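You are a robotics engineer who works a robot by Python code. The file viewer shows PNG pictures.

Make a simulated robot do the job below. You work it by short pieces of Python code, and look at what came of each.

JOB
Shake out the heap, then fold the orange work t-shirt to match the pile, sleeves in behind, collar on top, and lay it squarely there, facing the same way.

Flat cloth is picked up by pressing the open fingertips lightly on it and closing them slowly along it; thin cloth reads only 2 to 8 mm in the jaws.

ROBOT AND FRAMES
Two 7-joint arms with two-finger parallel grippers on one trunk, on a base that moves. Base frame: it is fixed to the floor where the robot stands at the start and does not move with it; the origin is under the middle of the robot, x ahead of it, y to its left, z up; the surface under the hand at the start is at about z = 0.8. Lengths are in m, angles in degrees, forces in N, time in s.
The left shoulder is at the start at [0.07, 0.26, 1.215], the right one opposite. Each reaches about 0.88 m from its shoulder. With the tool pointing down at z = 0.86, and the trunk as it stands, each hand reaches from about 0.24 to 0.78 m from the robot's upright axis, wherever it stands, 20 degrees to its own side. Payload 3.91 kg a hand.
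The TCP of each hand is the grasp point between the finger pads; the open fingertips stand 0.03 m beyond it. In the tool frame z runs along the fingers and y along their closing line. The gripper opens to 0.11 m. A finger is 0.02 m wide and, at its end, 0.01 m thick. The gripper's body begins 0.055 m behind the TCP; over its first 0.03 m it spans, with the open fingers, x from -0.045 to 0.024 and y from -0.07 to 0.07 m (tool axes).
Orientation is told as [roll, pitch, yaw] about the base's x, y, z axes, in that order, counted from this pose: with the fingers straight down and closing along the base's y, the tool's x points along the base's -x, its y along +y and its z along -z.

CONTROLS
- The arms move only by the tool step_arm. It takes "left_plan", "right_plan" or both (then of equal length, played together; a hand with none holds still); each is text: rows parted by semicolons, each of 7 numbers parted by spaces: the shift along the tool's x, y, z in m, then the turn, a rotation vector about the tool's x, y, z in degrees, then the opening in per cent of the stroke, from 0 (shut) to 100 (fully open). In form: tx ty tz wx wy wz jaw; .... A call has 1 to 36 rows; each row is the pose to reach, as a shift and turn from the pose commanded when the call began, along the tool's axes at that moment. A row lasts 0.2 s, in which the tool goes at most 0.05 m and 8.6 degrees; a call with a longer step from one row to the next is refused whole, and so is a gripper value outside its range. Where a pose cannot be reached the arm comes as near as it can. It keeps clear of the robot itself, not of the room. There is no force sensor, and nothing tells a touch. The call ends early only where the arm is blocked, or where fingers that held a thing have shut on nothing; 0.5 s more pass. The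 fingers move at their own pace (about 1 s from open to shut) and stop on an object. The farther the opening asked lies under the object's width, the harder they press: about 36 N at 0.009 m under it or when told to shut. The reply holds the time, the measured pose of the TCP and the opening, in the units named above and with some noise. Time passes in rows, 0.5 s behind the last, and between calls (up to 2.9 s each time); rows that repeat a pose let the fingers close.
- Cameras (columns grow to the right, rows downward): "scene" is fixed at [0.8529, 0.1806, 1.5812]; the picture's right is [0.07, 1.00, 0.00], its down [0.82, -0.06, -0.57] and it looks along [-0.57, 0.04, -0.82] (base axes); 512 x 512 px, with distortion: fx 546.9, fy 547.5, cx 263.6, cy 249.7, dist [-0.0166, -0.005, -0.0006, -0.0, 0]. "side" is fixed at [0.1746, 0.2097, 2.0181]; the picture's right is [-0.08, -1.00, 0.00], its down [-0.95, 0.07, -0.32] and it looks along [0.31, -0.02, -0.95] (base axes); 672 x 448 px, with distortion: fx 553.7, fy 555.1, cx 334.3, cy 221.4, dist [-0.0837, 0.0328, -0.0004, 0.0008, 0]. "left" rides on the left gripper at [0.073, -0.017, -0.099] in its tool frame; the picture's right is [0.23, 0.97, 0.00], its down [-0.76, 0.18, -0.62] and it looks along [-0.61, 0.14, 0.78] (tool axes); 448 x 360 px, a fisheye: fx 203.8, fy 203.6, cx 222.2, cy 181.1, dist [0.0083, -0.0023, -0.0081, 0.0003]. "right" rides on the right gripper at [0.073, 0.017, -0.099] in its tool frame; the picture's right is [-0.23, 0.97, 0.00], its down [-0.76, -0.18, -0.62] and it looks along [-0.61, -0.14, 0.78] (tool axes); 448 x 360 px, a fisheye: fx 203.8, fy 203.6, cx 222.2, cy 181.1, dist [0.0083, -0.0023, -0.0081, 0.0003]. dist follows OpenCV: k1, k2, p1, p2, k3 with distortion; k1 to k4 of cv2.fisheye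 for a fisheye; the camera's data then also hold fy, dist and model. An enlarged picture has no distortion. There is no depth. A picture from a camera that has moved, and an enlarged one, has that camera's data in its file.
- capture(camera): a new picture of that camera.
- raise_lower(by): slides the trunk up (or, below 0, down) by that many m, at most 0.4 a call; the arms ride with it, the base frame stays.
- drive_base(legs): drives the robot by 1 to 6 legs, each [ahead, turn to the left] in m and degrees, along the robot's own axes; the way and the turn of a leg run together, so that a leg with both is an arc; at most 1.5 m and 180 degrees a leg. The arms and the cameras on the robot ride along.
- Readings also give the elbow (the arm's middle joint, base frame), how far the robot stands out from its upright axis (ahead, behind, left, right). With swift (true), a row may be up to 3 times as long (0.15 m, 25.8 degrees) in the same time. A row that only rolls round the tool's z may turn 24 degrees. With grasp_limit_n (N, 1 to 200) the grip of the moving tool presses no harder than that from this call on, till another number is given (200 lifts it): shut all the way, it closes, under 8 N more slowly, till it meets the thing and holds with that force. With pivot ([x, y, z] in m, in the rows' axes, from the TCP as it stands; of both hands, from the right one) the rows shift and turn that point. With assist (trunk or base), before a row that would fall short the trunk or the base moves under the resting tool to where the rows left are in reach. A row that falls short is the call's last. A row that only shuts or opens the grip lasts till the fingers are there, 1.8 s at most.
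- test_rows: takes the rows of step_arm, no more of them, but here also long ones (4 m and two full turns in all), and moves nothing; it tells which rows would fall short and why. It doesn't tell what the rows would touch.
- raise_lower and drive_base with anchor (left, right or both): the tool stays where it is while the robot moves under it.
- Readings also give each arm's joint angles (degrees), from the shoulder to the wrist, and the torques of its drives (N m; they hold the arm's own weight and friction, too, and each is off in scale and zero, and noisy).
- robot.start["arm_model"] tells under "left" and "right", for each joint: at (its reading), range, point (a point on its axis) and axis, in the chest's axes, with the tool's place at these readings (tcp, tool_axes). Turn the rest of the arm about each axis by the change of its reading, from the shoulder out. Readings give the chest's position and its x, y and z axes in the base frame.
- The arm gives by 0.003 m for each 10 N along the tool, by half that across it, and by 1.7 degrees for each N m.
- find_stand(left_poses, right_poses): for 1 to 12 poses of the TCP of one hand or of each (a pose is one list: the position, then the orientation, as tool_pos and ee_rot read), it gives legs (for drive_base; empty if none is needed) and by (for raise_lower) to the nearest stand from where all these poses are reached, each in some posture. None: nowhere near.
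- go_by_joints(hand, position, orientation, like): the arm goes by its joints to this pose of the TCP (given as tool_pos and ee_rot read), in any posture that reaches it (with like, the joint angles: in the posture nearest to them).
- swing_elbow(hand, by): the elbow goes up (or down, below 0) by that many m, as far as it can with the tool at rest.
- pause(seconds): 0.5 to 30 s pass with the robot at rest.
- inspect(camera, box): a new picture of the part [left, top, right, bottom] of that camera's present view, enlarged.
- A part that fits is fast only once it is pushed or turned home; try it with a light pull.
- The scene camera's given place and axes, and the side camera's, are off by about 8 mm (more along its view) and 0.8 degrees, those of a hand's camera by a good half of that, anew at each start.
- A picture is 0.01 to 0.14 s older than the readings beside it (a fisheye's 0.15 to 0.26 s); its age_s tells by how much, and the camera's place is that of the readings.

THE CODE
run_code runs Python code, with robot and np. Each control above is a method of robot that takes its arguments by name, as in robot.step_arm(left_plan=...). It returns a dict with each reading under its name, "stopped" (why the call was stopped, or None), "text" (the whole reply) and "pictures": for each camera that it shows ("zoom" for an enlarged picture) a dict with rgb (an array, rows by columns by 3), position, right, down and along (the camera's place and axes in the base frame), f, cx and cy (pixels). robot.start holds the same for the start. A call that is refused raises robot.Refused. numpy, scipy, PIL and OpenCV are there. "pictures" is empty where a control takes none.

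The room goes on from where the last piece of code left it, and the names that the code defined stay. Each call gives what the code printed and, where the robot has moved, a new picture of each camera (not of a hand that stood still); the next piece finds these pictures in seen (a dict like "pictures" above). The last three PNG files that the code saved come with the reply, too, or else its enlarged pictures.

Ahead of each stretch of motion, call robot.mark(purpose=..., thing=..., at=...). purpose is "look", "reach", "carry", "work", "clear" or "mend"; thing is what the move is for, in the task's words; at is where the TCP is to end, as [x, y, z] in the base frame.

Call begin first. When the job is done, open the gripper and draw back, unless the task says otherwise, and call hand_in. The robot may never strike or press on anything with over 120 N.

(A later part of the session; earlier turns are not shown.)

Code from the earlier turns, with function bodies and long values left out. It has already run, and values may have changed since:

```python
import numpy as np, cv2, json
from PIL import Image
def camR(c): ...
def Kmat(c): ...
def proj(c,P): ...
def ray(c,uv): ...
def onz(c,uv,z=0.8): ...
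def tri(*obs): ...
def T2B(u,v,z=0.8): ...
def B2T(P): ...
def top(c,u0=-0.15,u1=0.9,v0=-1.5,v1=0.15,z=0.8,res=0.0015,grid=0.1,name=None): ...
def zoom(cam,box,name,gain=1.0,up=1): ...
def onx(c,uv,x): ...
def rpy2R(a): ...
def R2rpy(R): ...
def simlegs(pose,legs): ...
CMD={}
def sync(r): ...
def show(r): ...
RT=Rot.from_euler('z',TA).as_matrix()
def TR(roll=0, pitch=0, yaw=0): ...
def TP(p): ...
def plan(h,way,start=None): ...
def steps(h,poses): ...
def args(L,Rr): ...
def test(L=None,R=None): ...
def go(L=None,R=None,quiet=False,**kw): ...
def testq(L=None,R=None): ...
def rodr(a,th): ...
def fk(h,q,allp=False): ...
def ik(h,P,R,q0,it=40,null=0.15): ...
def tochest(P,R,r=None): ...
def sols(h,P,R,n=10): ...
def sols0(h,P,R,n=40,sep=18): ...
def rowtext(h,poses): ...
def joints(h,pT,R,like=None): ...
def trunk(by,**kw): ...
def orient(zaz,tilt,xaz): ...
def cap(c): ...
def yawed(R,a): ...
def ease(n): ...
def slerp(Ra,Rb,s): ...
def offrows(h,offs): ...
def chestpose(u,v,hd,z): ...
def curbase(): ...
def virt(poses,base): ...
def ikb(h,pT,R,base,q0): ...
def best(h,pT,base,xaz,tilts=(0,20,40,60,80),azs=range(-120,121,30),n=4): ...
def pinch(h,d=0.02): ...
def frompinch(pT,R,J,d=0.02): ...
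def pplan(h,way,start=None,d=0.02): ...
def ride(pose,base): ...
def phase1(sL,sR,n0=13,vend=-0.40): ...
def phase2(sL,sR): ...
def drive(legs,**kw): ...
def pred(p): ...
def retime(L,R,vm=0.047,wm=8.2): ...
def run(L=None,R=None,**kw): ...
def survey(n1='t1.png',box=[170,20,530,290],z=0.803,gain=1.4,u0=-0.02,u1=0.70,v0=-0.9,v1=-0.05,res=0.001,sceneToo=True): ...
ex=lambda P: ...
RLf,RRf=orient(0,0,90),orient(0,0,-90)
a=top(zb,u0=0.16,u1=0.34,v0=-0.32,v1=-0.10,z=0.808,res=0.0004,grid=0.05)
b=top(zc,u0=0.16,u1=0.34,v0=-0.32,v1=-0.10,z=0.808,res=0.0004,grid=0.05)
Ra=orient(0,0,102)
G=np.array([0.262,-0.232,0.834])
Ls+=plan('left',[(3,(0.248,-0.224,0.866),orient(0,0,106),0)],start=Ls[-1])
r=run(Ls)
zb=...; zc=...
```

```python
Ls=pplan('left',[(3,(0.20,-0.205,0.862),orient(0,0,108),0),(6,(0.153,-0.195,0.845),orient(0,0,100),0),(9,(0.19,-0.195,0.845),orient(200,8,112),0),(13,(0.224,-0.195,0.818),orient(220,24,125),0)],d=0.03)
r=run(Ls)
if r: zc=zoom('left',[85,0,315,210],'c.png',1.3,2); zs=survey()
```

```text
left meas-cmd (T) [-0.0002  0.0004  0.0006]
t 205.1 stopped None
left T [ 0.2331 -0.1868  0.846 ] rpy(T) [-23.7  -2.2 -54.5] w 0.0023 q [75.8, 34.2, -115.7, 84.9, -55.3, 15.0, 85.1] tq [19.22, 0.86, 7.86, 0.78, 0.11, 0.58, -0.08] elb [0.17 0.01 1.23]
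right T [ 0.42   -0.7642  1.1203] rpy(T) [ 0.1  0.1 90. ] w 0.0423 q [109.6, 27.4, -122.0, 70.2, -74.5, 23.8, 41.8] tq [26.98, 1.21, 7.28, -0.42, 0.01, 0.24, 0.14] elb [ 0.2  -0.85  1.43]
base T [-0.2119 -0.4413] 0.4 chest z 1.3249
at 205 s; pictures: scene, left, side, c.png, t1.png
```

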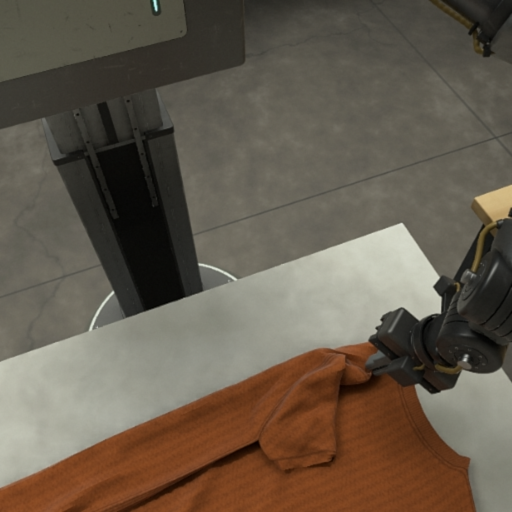

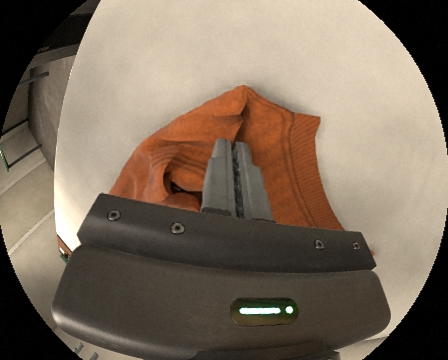

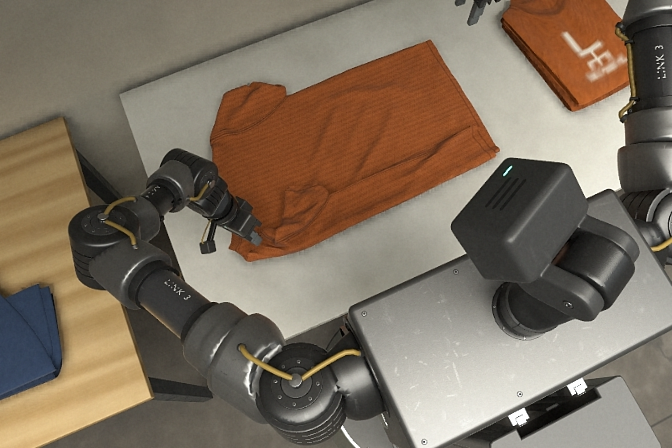

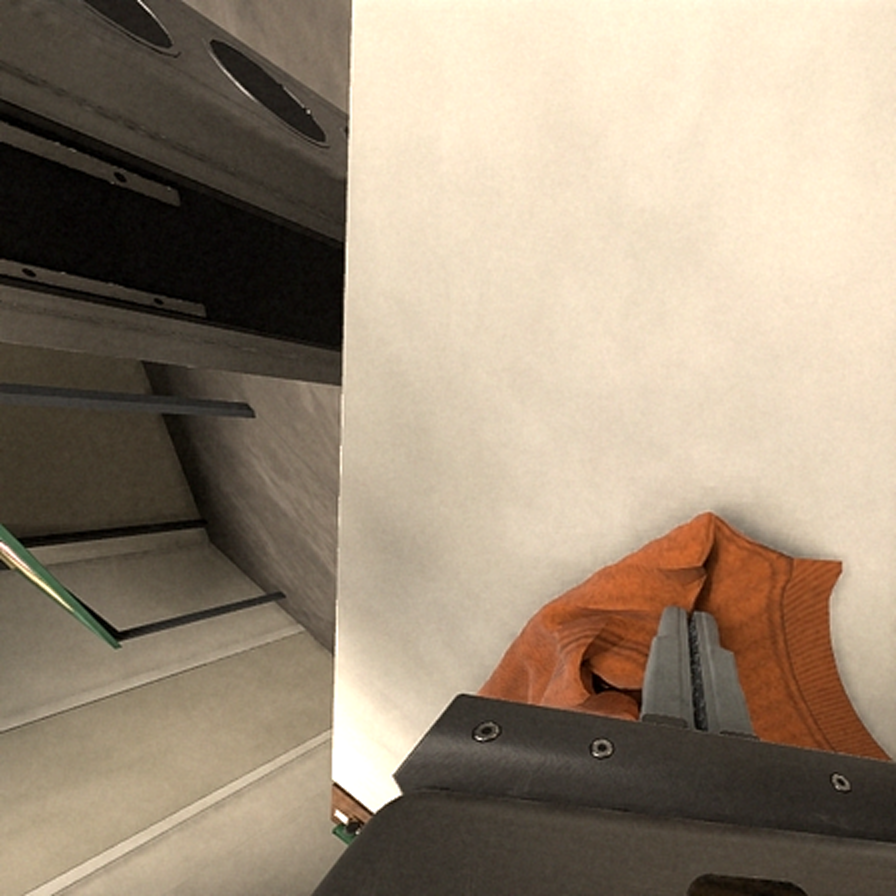

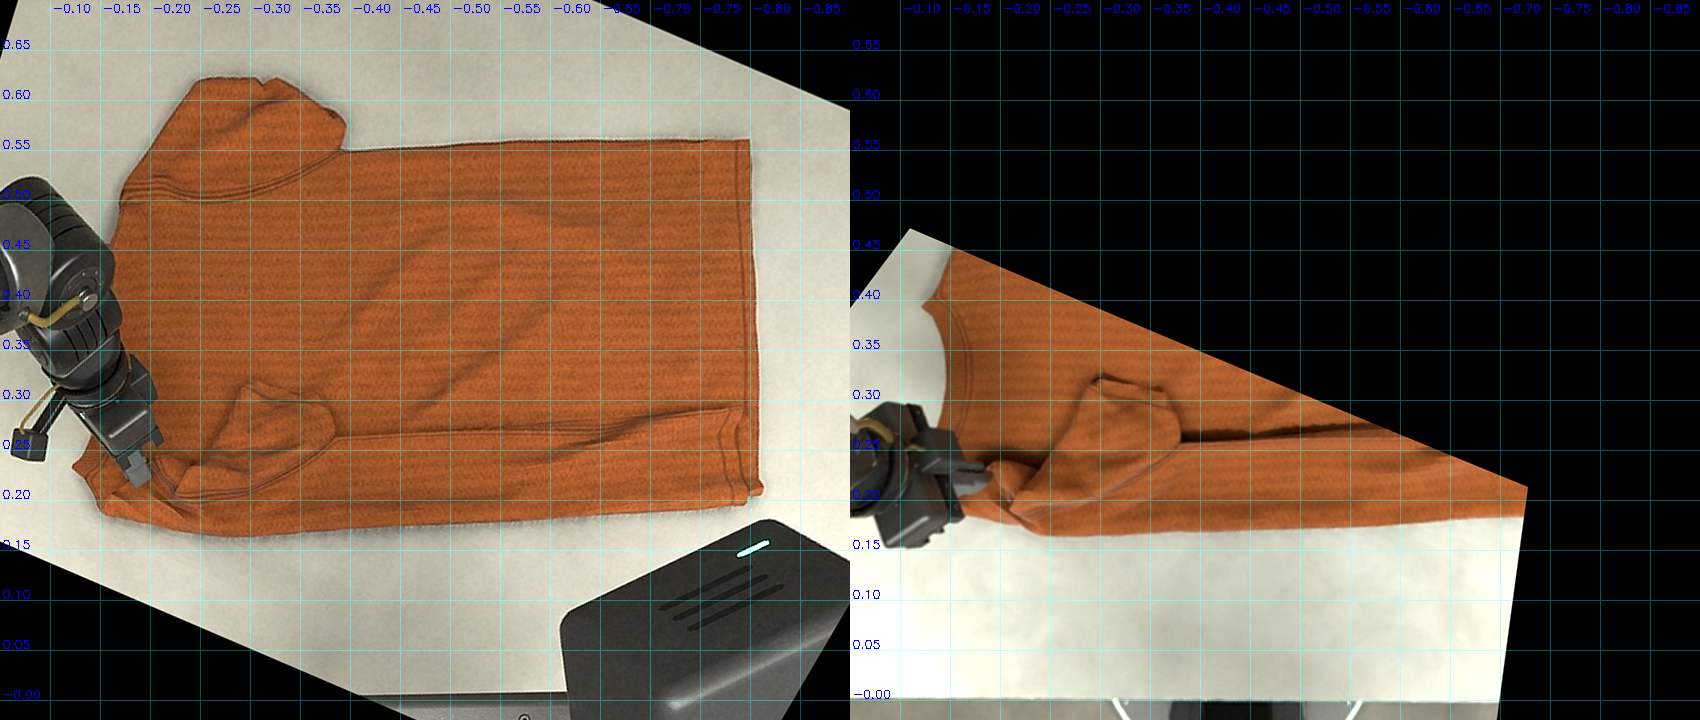

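```python
pl=B2T(CMD['left'][0]); zl=RT.T@CMD['left'][1][:,2]
Ls=plan('left',[(1,pl+[0.004,0,-0.004],None,0),(3,pl+[0.004,0,-0.005],None,18),(4,pl+[0.004,0,-0.005],None,20),(7,pl+[0.02,0.016,0.025],None,26),(13,(0.325,-0.32,0.90),orient(0,0,90),38)])
r=run(Ls)
if r:
    zc=zoom('left',[85,0,315,210],'c.png',1.3,2)
    b=top(zc,u0=0.14,u1=0.40,v0=-0.45,v1=-0.12,z=0.808,res=0.0005,grid=0.05)
    a=top(cap('scene')[0],u0=0.14,u1=0.40,v0=-0.45,v1=-0.12,z=0.808,res=0.0005,grid=0.05)
    Image.fromarray(np.clip(np.hstack([a*1.2,b])*1.35,0,255).astype(np.uint8)).save('t2.png')
```

```text
left meas-cmd (T) [-0.0009  0.0003 -0.0002]
t 208.7 stopped None
left T [ 0.3241 -0.3197  0.8998] rpy(T) [ -0.1   0.  -89.8] w 0.0414 q [85.9, 9.9, -118.9, 81.2, -60.1, 0.3, 71.9] tq [22.11, -0.37, 8.55, 0.1, 0.3, 0.08, 0.02] elb [ 0.23 -0.14  1.28]
right T [ 0.4198 -0.7633  1.1207] rpy(T) [ 0.1  0.2 90. ] w 0.0423 q [109.5, 27.4, -122.0, 70.2, -74.4, 23.8, 41.8] tq [26.99, 1.23, 7.12, -0.68, 0.01, 0.14, 0.24] elb [ 0.2  -0.85  1.43]
base T [-0.2119 -0.4413] 0.4 chest z 1.3253
at 209 s; pictures: scene, left, side, c.png, t2.png
```

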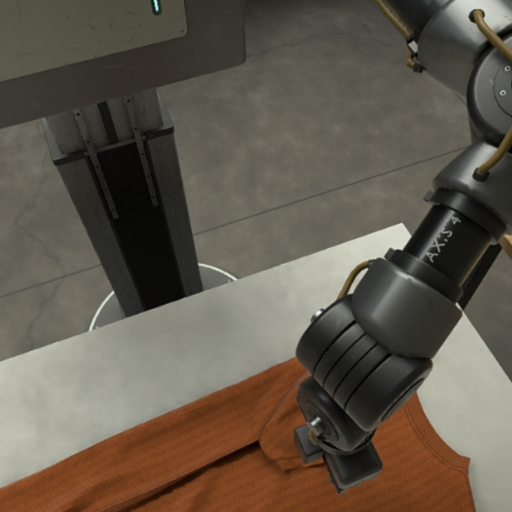

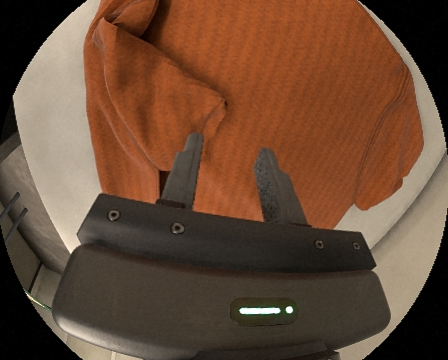

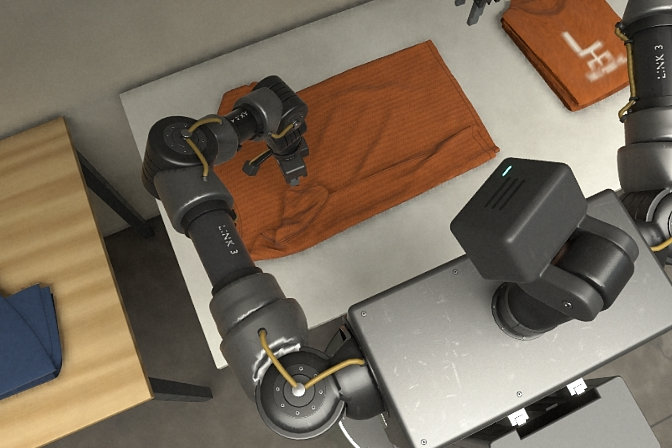

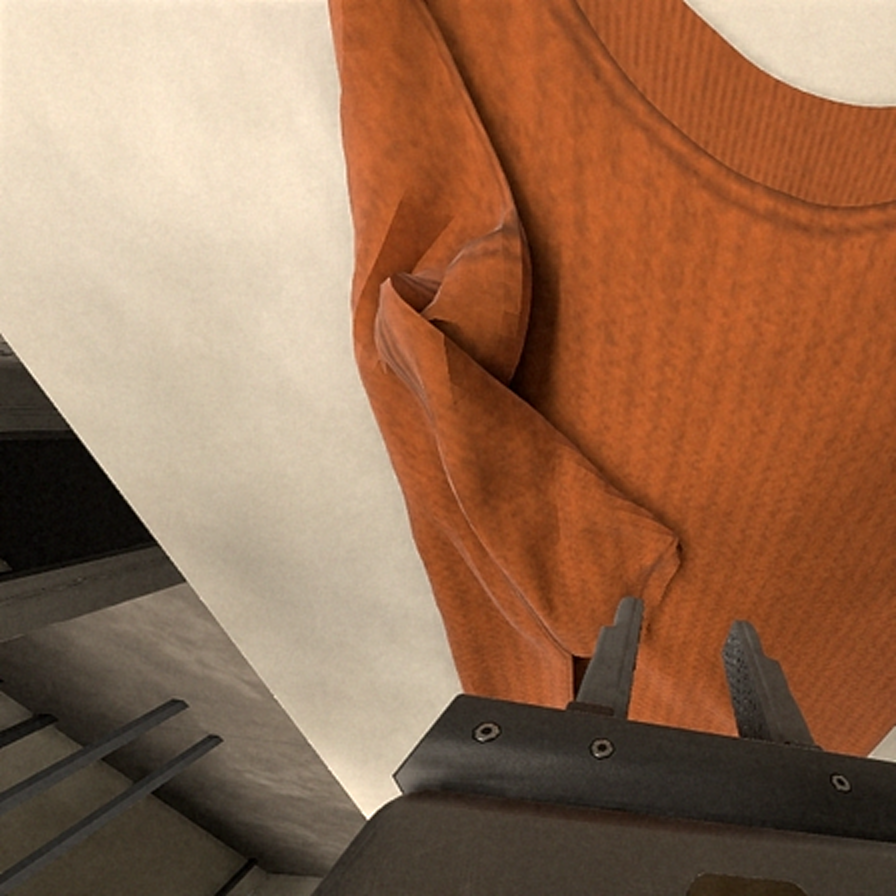

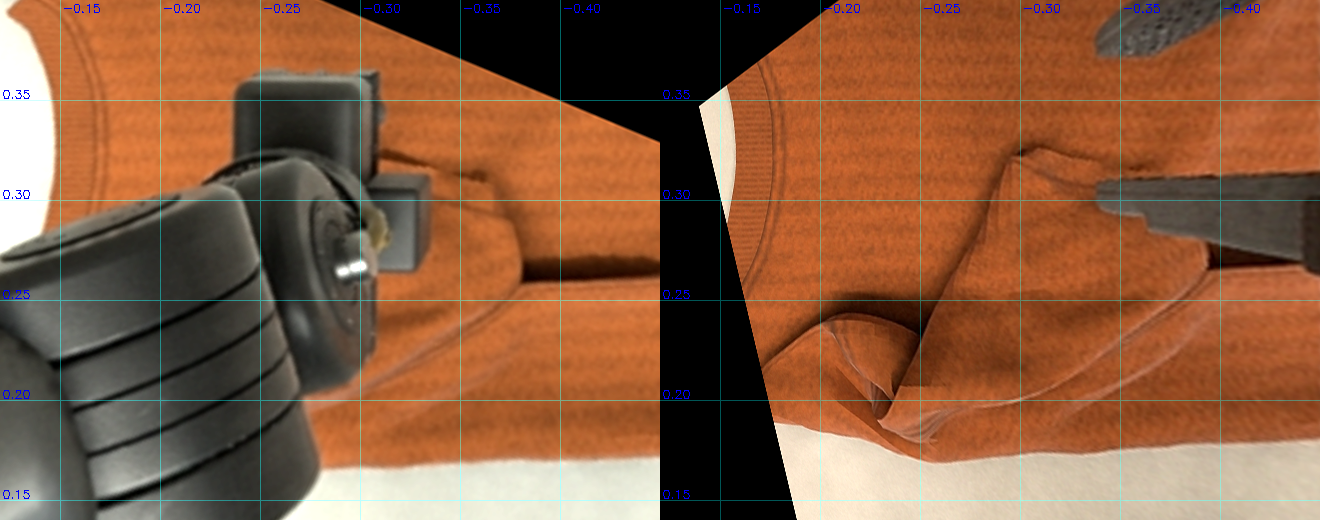

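```python
G=np.array([0.317,-0.314,0.8355])
Ls=plan('left',[(2,G+[0,0,0.025],None,38),(4,G,None,38)])
Ls+=plan('left',[(5,G+[0.004,0,0],None,0),(7,G+[0.004,0,0],None,0)],start=Ls[-1])
Ls+=pplan('left',[(3,(0.338,-0.314,0.83),orient(195,5,90),0),(7,(0.361,-0.314,0.817),orient(200,14,90),0)],start=Ls[-1],d=0.03)
robot.mark(purpose='mend',thing='near sleeve of the orange work t-shirt (draw it flat)',at=Ls[-1][0].tolist())
r=run(Ls)
if r:
    zc=zoom('left',[65,0,295,210],'c.png',1.3,2); zs=survey()
```

```text
left meas-cmd (T) [-0.0012 -0.0004 -0.0004]
t 214.1 stopped None
left T [ 0.3667 -0.3119  0.8457] rpy(T) [-13.2  -4.6 -89.5] w 0.003 q [77.2, -2.3, -129.7, 39.4, -58.6, 32.8, 49.9] tq [24.54, -0.69, 5.71, -2.15, 0.06, 0.25, 0.0] elb [ 0.22 -0.22  1.22]
right T [ 0.4198 -0.7643  1.1204] rpy(T) [ 0.1  0.1 90. ] w 0.0423 q [109.5, 27.4, -122.0, 70.2, -74.4, 23.8, 41.8] tq [26.77, 1.0, 7.95, 0.18, 0.01, 0.1, 0.16] elb [ 0.2  -0.85  1.43]
base T [-0.2119 -0.4413] 0.4 chest z 1.3254
at 214 s; pictures: scene, left, side, c.png, t1.png
```

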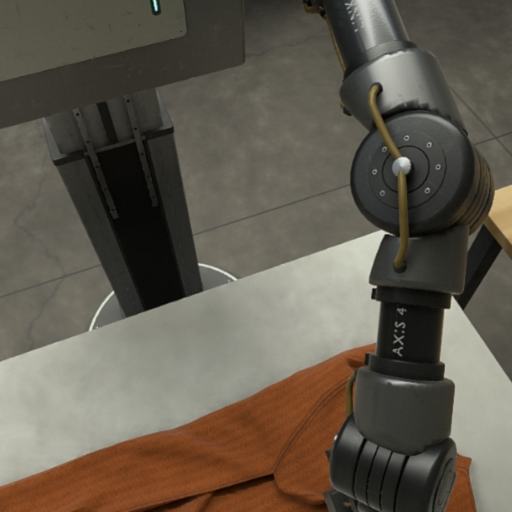

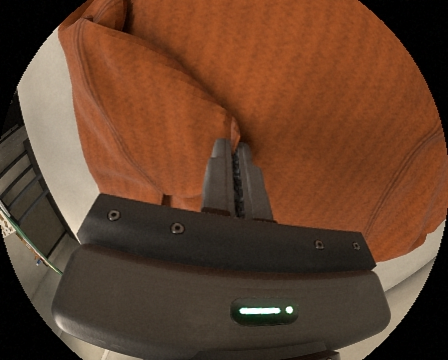

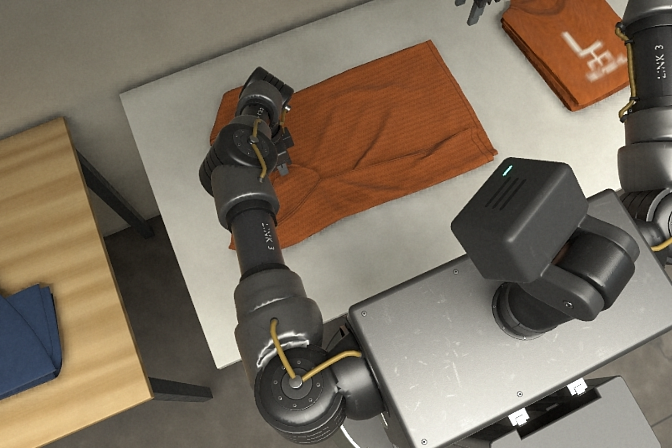

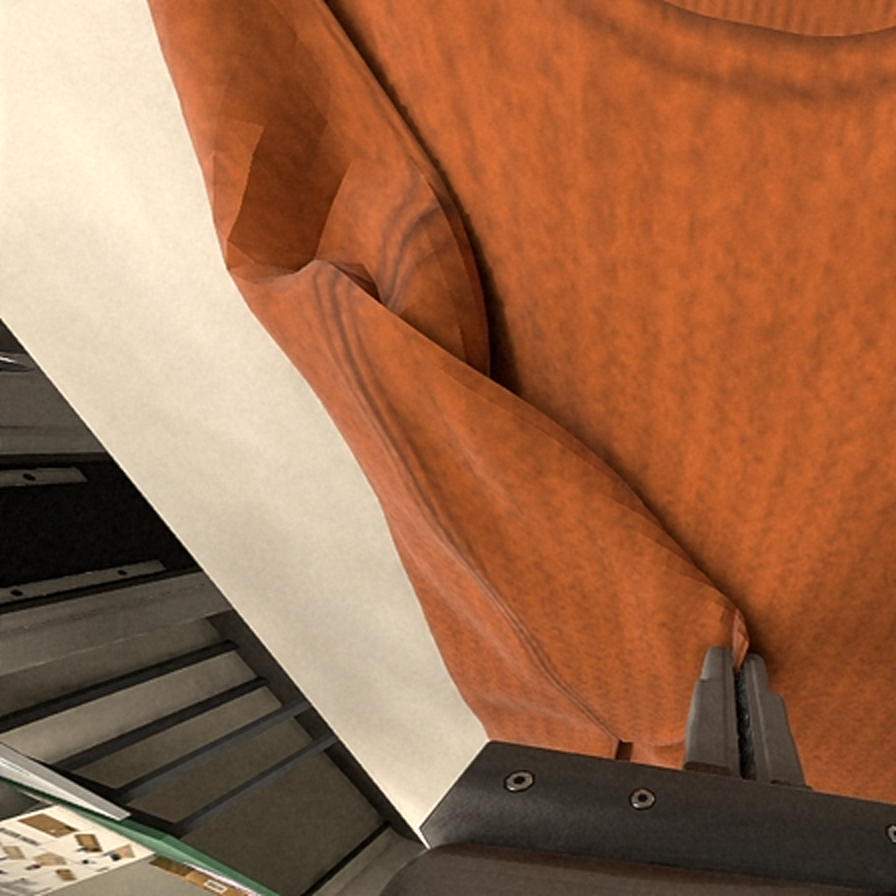

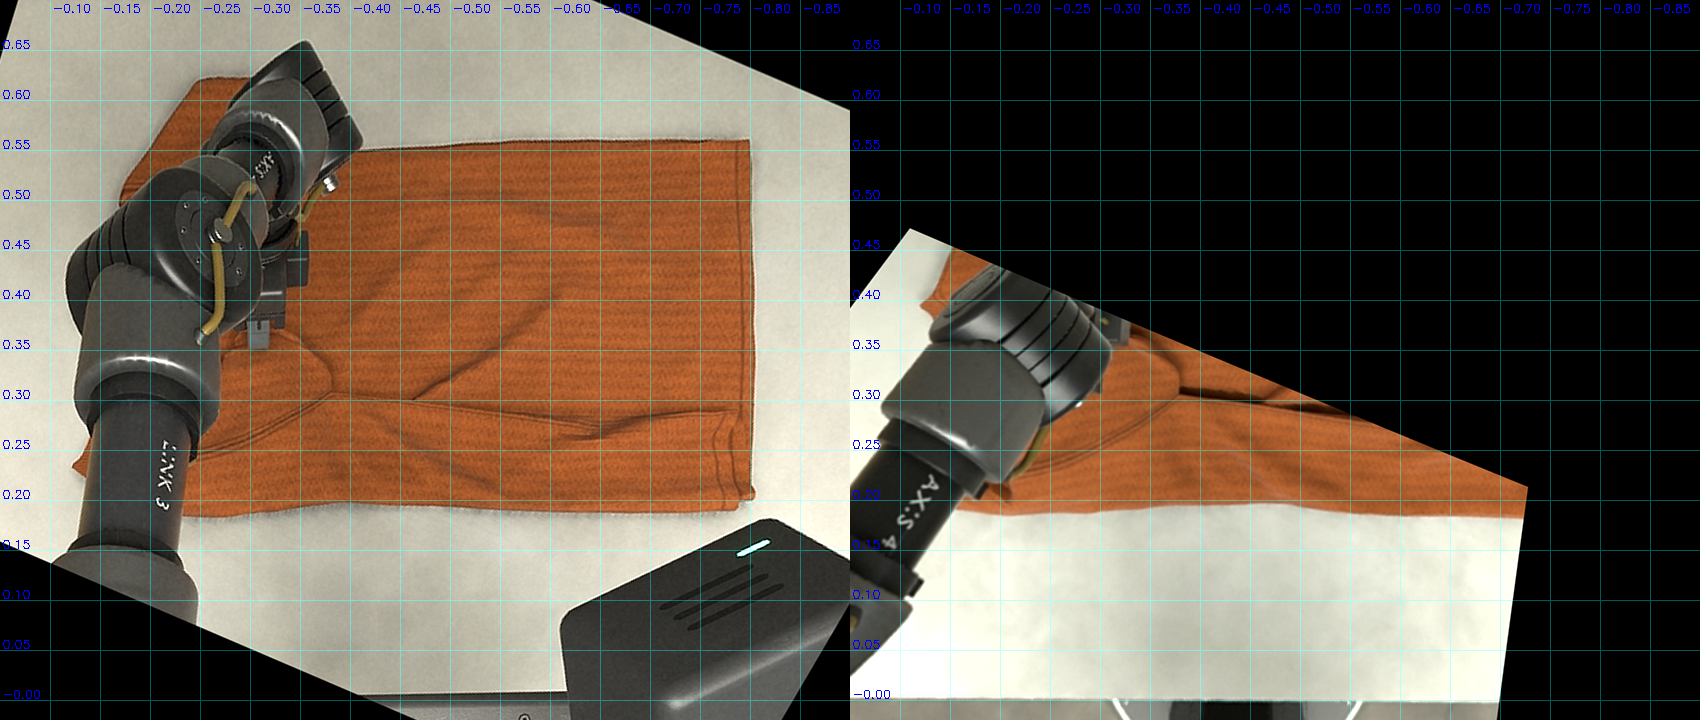

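```python
pl=B2T(CMD['left'][0])+[-0.007,-0.008,-0.003]
Ls=plan('left',[(2,pl,None,0),(4,pl,None,18),(5,pl,None,20),(8,pl+[0.018,0,0.03],orient(200,8,90),28),(15,(0.455,-0.295,1.10),RLf,40)])
Rs=plan('right',[(15,(0.425,-0.775,1.10),RRf,40)])
robot.mark(purpose='reach',thing='far sleeve and hem corner of the orange work t-shirt',at=TP((0.615,-0.30,0.83)).tolist())
r=run(Ls,Rs)
b0=curbase()
for du,zc_ in ((0.13,1.17),(0.15,1.19)):
    bb=(b0[0]+du,b0[1],0.4,zc_)
    LL=[[TP(p),R,0] for p,R in (((0.455+du,-0.295,0.95),RLf),((0.62,-0.30,0.83),RLf),((0.46,-0.3,0.99),orient(0,15,90)),((0.30,-0.3,0.85),orient(0,30,90)),((0.27,-0.3,0.9),orient(0,30,90)))]
    RR=[[TP(p),R,0] for p,R in (((0.425+du,-0.775,0.95),RRf),((0.56,-0.78,0.83),RRf),((0.46,-0.78,0.92),orient(0,15,-90)),((0.37,-0.78,0.85),orient(0,30,-90)),((0.33,-0.78,0.9),orient(0,30,-90)))]
    print(du,zc_,testq(virt(LL,bb),virt(RR,bb)))
```

```text
left meas-cmd (T) [-0.0003 -0.0001  0.0004]
right meas-cmd (T) [-0.0002  0.0003 -0.0001]
t 217.8 stopped None
left T [ 0.4547 -0.2951  1.1004] rpy(T) [  0.1  -0.1 -89.9] w 0.0437 q [104.1, 0.7, -124.9, 49.1, -71.8, 33.1, 48.9] tq [24.96, 0.56, 5.78, -3.8, 0.1, 0.22, -0.09] elb [ 0.23 -0.2   1.4 ]
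right T [ 0.4248 -0.7747  1.0999] rpy(T) [ 0.1  0.1 90. ] w 0.0423 q [107.5, 27.6, -122.8, 68.0, -73.0, 23.3, 40.1] tq [27.88, 1.11, 8.39, 0.16, -0.17, 0.09, 0.29] elb [ 0.2  -0.85  1.41]
base T [-0.2119 -0.4413] 0.4 chest z 1.3237
0.13 1.17 left hand would fall short: row 2, 5 (row 2: joint 3 at its end (1 is at the shoulder); short by 0.01 m and 0.0 degrees; the last pose is in reach with the trunk moved by 0.1 m; with assist the robot looks for a place from which the rows are in reach)
right hand would fall short: row 5 (row 5: joint 3, 4 at its end (1 is at the shoulder); short by 0.009 m and 0.0 degrees; the last pose is in reach with the trunk moved by 0.05 m; with assist the robot looks for a place from which the rows are in reach)
0.15 1.19 left hand would fall short: row 5 (row 5: joint 2, 3, 4 at its end (1 is at the shoulder); short by 0.059 m and 0.0 degrees; the last pose is in reach with the trunk moved by 0.1 m; with assist the robot looks for a place from which the rows are in reach)
right hand would fall short: row 5 (row 5: joint 3, 4 at its end (1 is at the shoulder); short by 0.018 m and 0.0 degrees; the last pose is in reach with the trunk moved by 0.05 m; with assist the robot looks for a place from which the rows are in reach)
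at 218 s; pictures: scene, right, left, side
```

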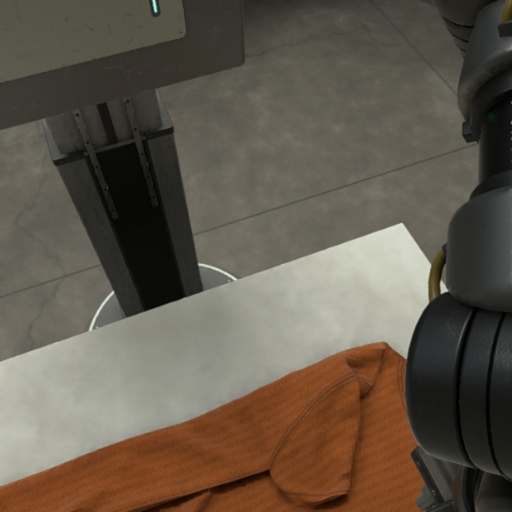

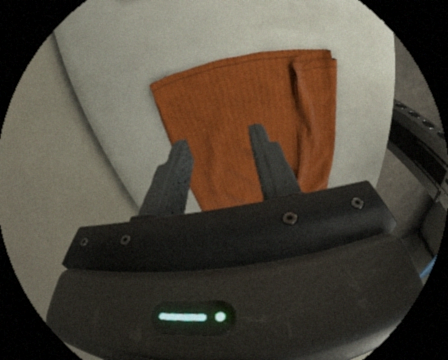

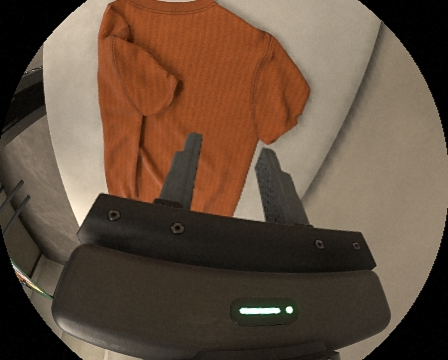

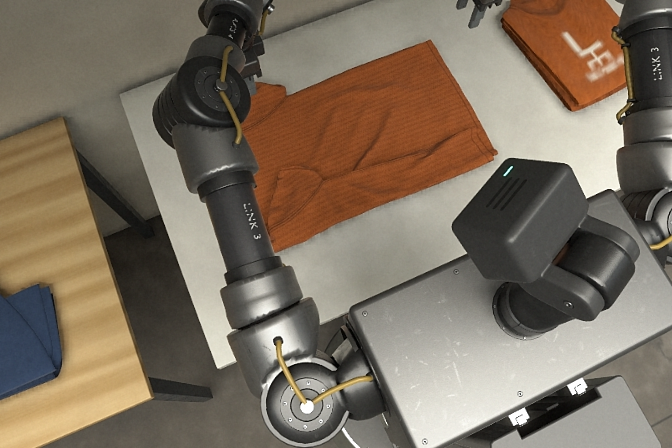

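```python
RLg=orient(-90,10,90)
for du,zc_ in ((0.15,1.22),(0.155,1.245),(0.165,1.27)):
    bb=(b0[0]+du,b0[1],0.4,zc_)
    LL=[[TP(p),R,0] for p,R in (((0.455+du,-0.295,0.95),RLf),((0.622,-0.297,0.83),RLg),((0.46,-0.3,0.99),orient(-45,18,90)),((0.30,-0.3,0.85),orient(-40,26,90)),((0.28,-0.29,0.89),orient(-50,20,90)))]
    RR=[[TP(p),R,0] for p,R in (((0.425+du,-0.775,0.95),RRf),((0.56,-0.78,0.83),RRf),((0.46,-0.78,0.92),orient(0,15,-90)),((0.37,-0.78,0.85),orient(0,28,-90)),((0.345,-0.78,0.89),orient(0,22,-90)))]
    print(du,zc_,testq(virt(LL,bb),virt(RR,bb)))
```

```text
0.15 1.22 every row is in reach
0.155 1.245 every row is in reach
0.165 1.27 every row is in reach
at 218 s; pictures: scene, side
```

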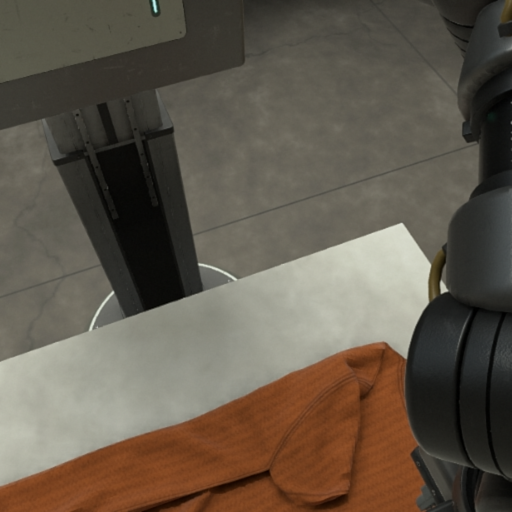

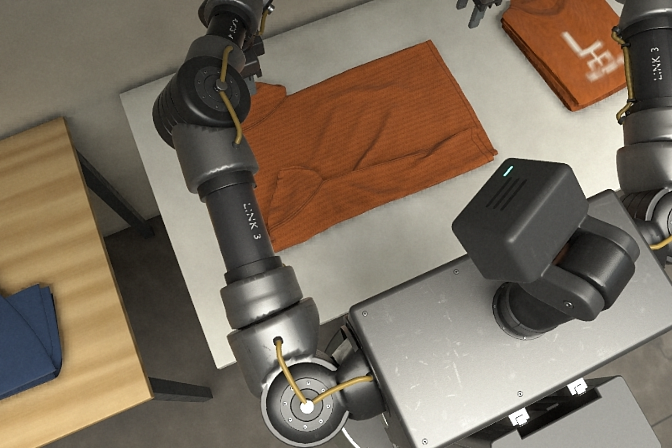

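```python
r=drive([[0.15,0]])
if not r['stopped']: r=trunk(-0.09)
zl_=zoom('left',[150,10,330,190],'a.png',1.2,2); zr_=zoom('right',[120,20,300,190],'b.png',1.4,2)
a=top(zl_,u0=0.42,u1=0.70,v0=-0.48,v1=-0.13,z=0.803,res=0.0005,grid=0.05)
b=top(zr_,u0=0.42,u1=0.70,v0=-0.92,v1=-0.62,z=0.803,res=0.0005,grid=0.05)
Image.fromarray(np.clip(np.hstack([a,b])*1.3,0,255).astype(np.uint8)).save('t2.png')
```

```text
t 219.4 stopped None
left T [ 0.6007 -0.2921  1.1023] rpy(T) [  0.3  -0.1 -89.8] w 0.0437 q [104.1, 0.8, -124.7, 49.6, -71.8, 32.7, 49.2] tq [24.9, 1.42, 6.23, -3.53, 0.32, 0.06, -0.01] elb [ 0.38 -0.2   1.4 ]
right T [ 0.5726 -0.7711  1.1025] rpy(T) [-0.1  0.1 90.2] w 0.0423 q [107.5, 27.5, -122.8, 68.0, -73.0, 23.3, 40.1] tq [27.24, 1.12, 7.32, 0.12, 0.23, 0.12, 0.25] elb [ 0.35 -0.85  1.41]
base T [-0.0593 -0.4422] 0.8 chest z 1.3238
t 221.2 stopped None
left T [ 0.6028 -0.2917  1.0112] rpy(T) [  0.1  -0.1 -89.8] w 0.0437 q [104.3, 0.9, -124.8, 49.8, -71.8, 32.9, 49.3] tq [24.69, 0.51, 6.09, -3.49, 0.3, 0.1, -0.02] elb [ 0.38 -0.2   1.31]
right T [ 0.575  -0.7713  1.0117] rpy(T) [ 0.   0.1 90.2] w 0.0423 q [107.7, 27.6, -122.9, 68.1, -73.0, 23.4, 40.1] tq [26.82, 1.28, 6.6, -0.26, 0.14, 0.03, 0.24] elb [ 0.35 -0.85  1.32]
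base T [-0.0593 -0.4422] 0.8 chest z 1.2332
at 221 s; pictures: scene, right, left, side, a.png, b.png, t2.png
```

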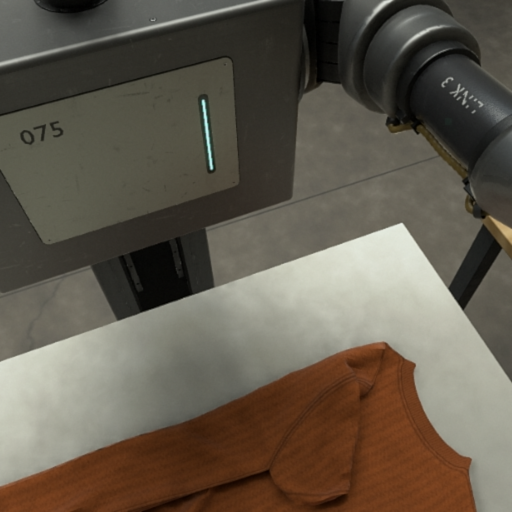

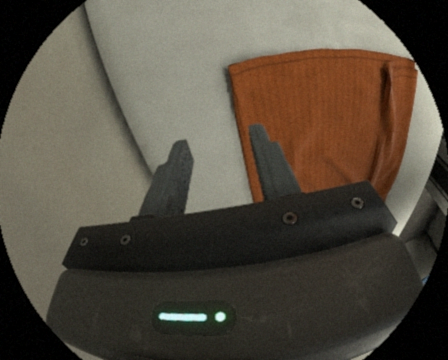

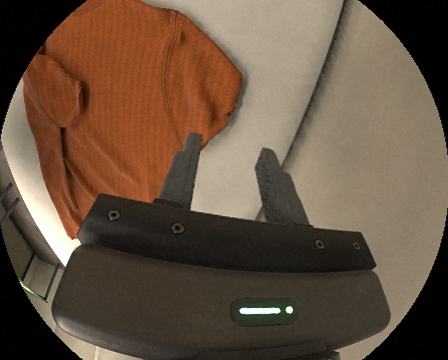

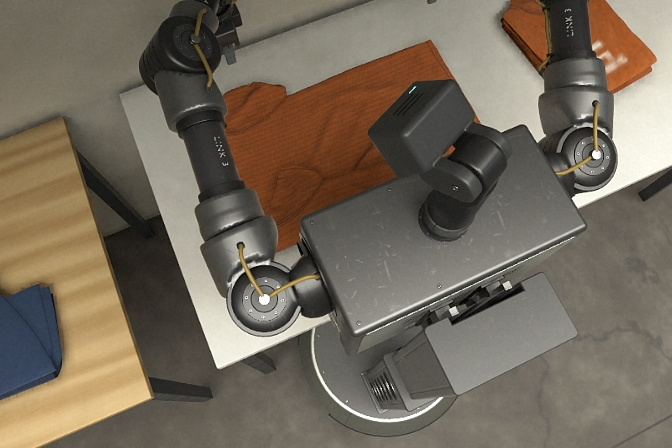

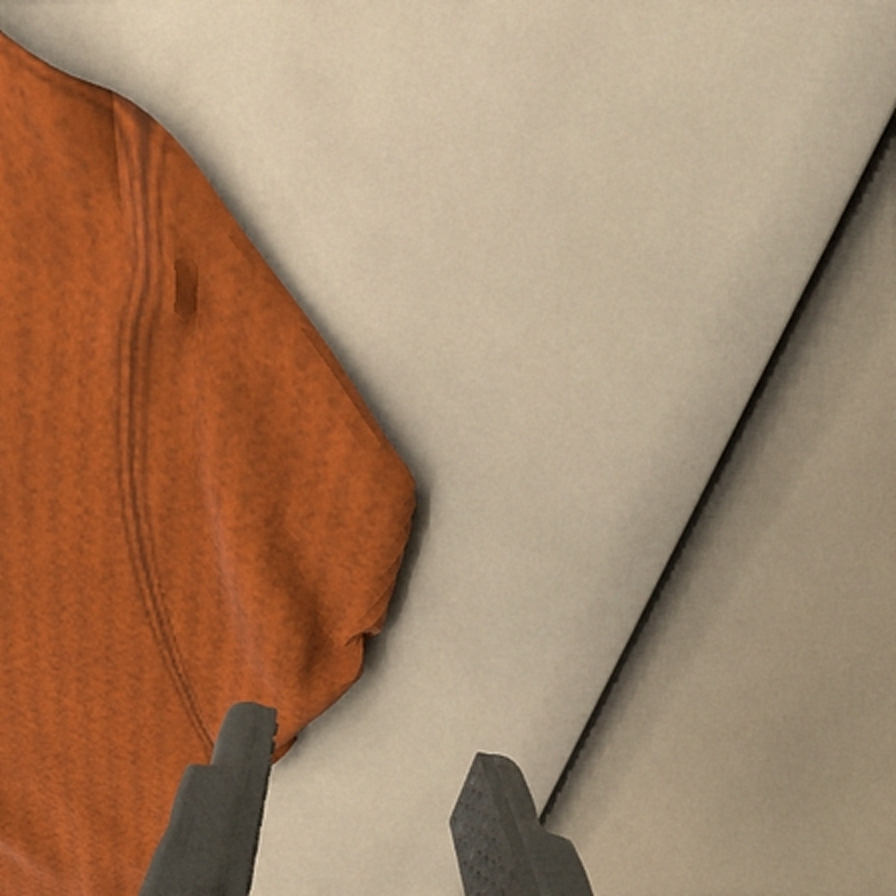

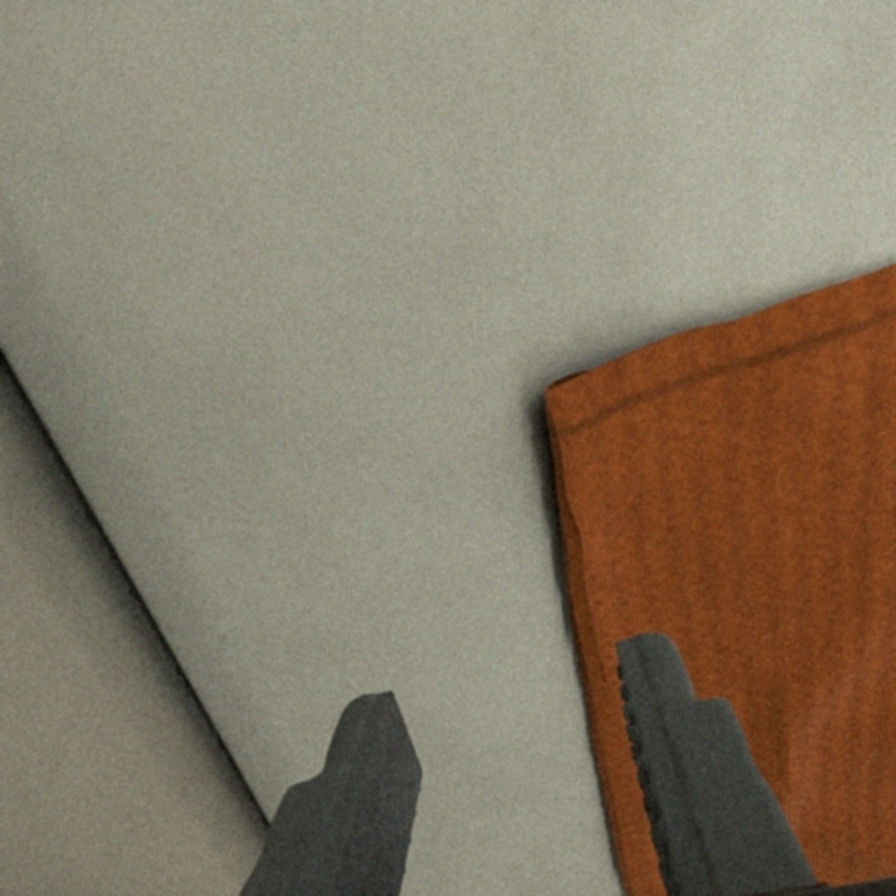

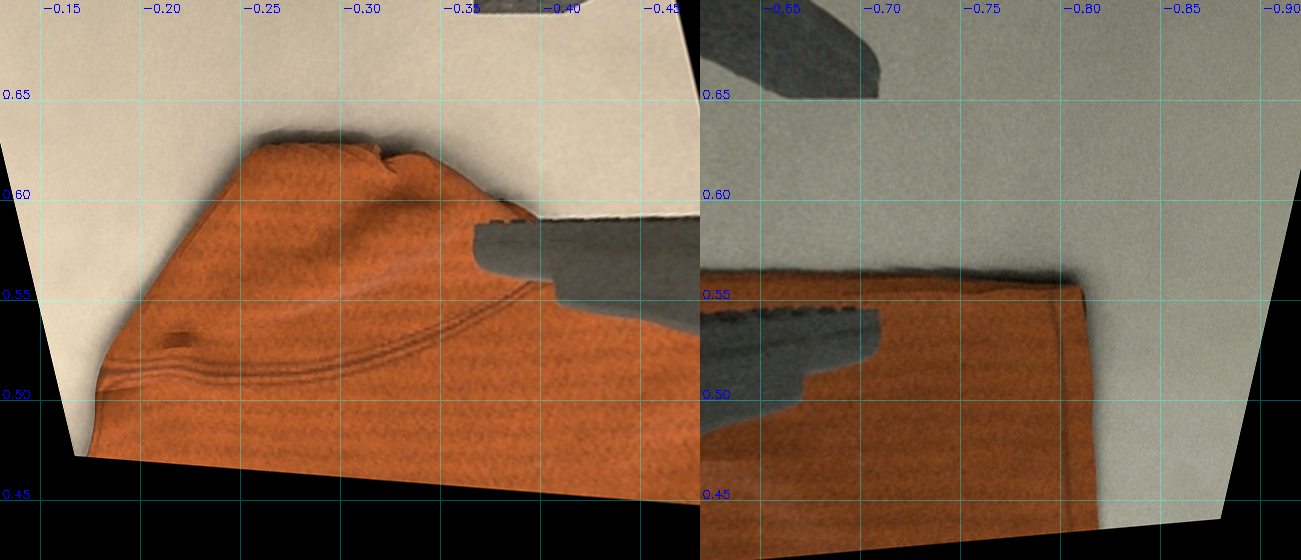

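```python
GL=np.array([0.617,-0.292,0.8015]); GR=np.array([0.549,-0.784,0.801])
RLg=orient(-90,8,90)
Ls=pplan('left',[(5,GL+[0,0,0.035],RLg,42),(8,GL,RLg,42)],d=0.03); Rs=pplan('right',[(5,GR+[0,0,0.035],RRf,40),(8,GR,RRf,40)],d=0.03)
sh=np.array([-0.008,0,0])
Ls+=pplan('left',[(7,GL+sh,None,0),(9,GL+sh,None,0)],start=Ls[-1],d=0.03); Rs+=pplan('right',[(7,GR+sh,None,0),(9,GR+sh,None,0)],start=Rs[-1],d=0.03)
Ls+=pplan('left',[(4,GL+sh+[-0.004,0.004,0.03],None,0)],start=Ls[-1],d=0.03); Rs+=pplan('right',[(4,GR+sh+[-0.004,-0.005,0.025],None,0)],start=Rs[-1],d=0.03)
r=run(Ls,Rs)
if r:
    zl_=zoom('left',[120,20,320,210],'a.png',1.3,2); zr_=zoom('right',[120,40,310,210],'b.png',1.8,2); zs=survey()
```

```text
left meas-cmd (T) [ 0.001   0.0001 -0.0005]
right meas-cmd (T) [ 0.0011  0.0002 -0.0004]
t 226.7 stopped None
left T [ 0.606  -0.2838  0.8607] rpy(T) [  0.1  -7.8 -90. ] w 0.0023 q [87.5, 4.2, -121.9, 43.1, -58.9, 26.4, 46.0] tq [25.83, 0.05, 6.35, -2.52, 0.36, 0.23, -0.06] elb [ 0.38 -0.17  1.2 ]
right T [ 0.5381 -0.7888  0.8556] rpy(T) [ 0.  -0.1 90.2] w 0.003 q [92.0, 33.0, -122.2, 73.3, -60.4, 10.2, 43.1] tq [26.45, 1.82, 7.66, 0.31, -0.02, 0.21, 0.15] elb [ 0.35 -0.88  1.23]
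base T [-0.0593 -0.4422] 0.8 chest z 1.2343
at 227 s; pictures: scene, right, left, side, a.png, b.png, t1.png
```

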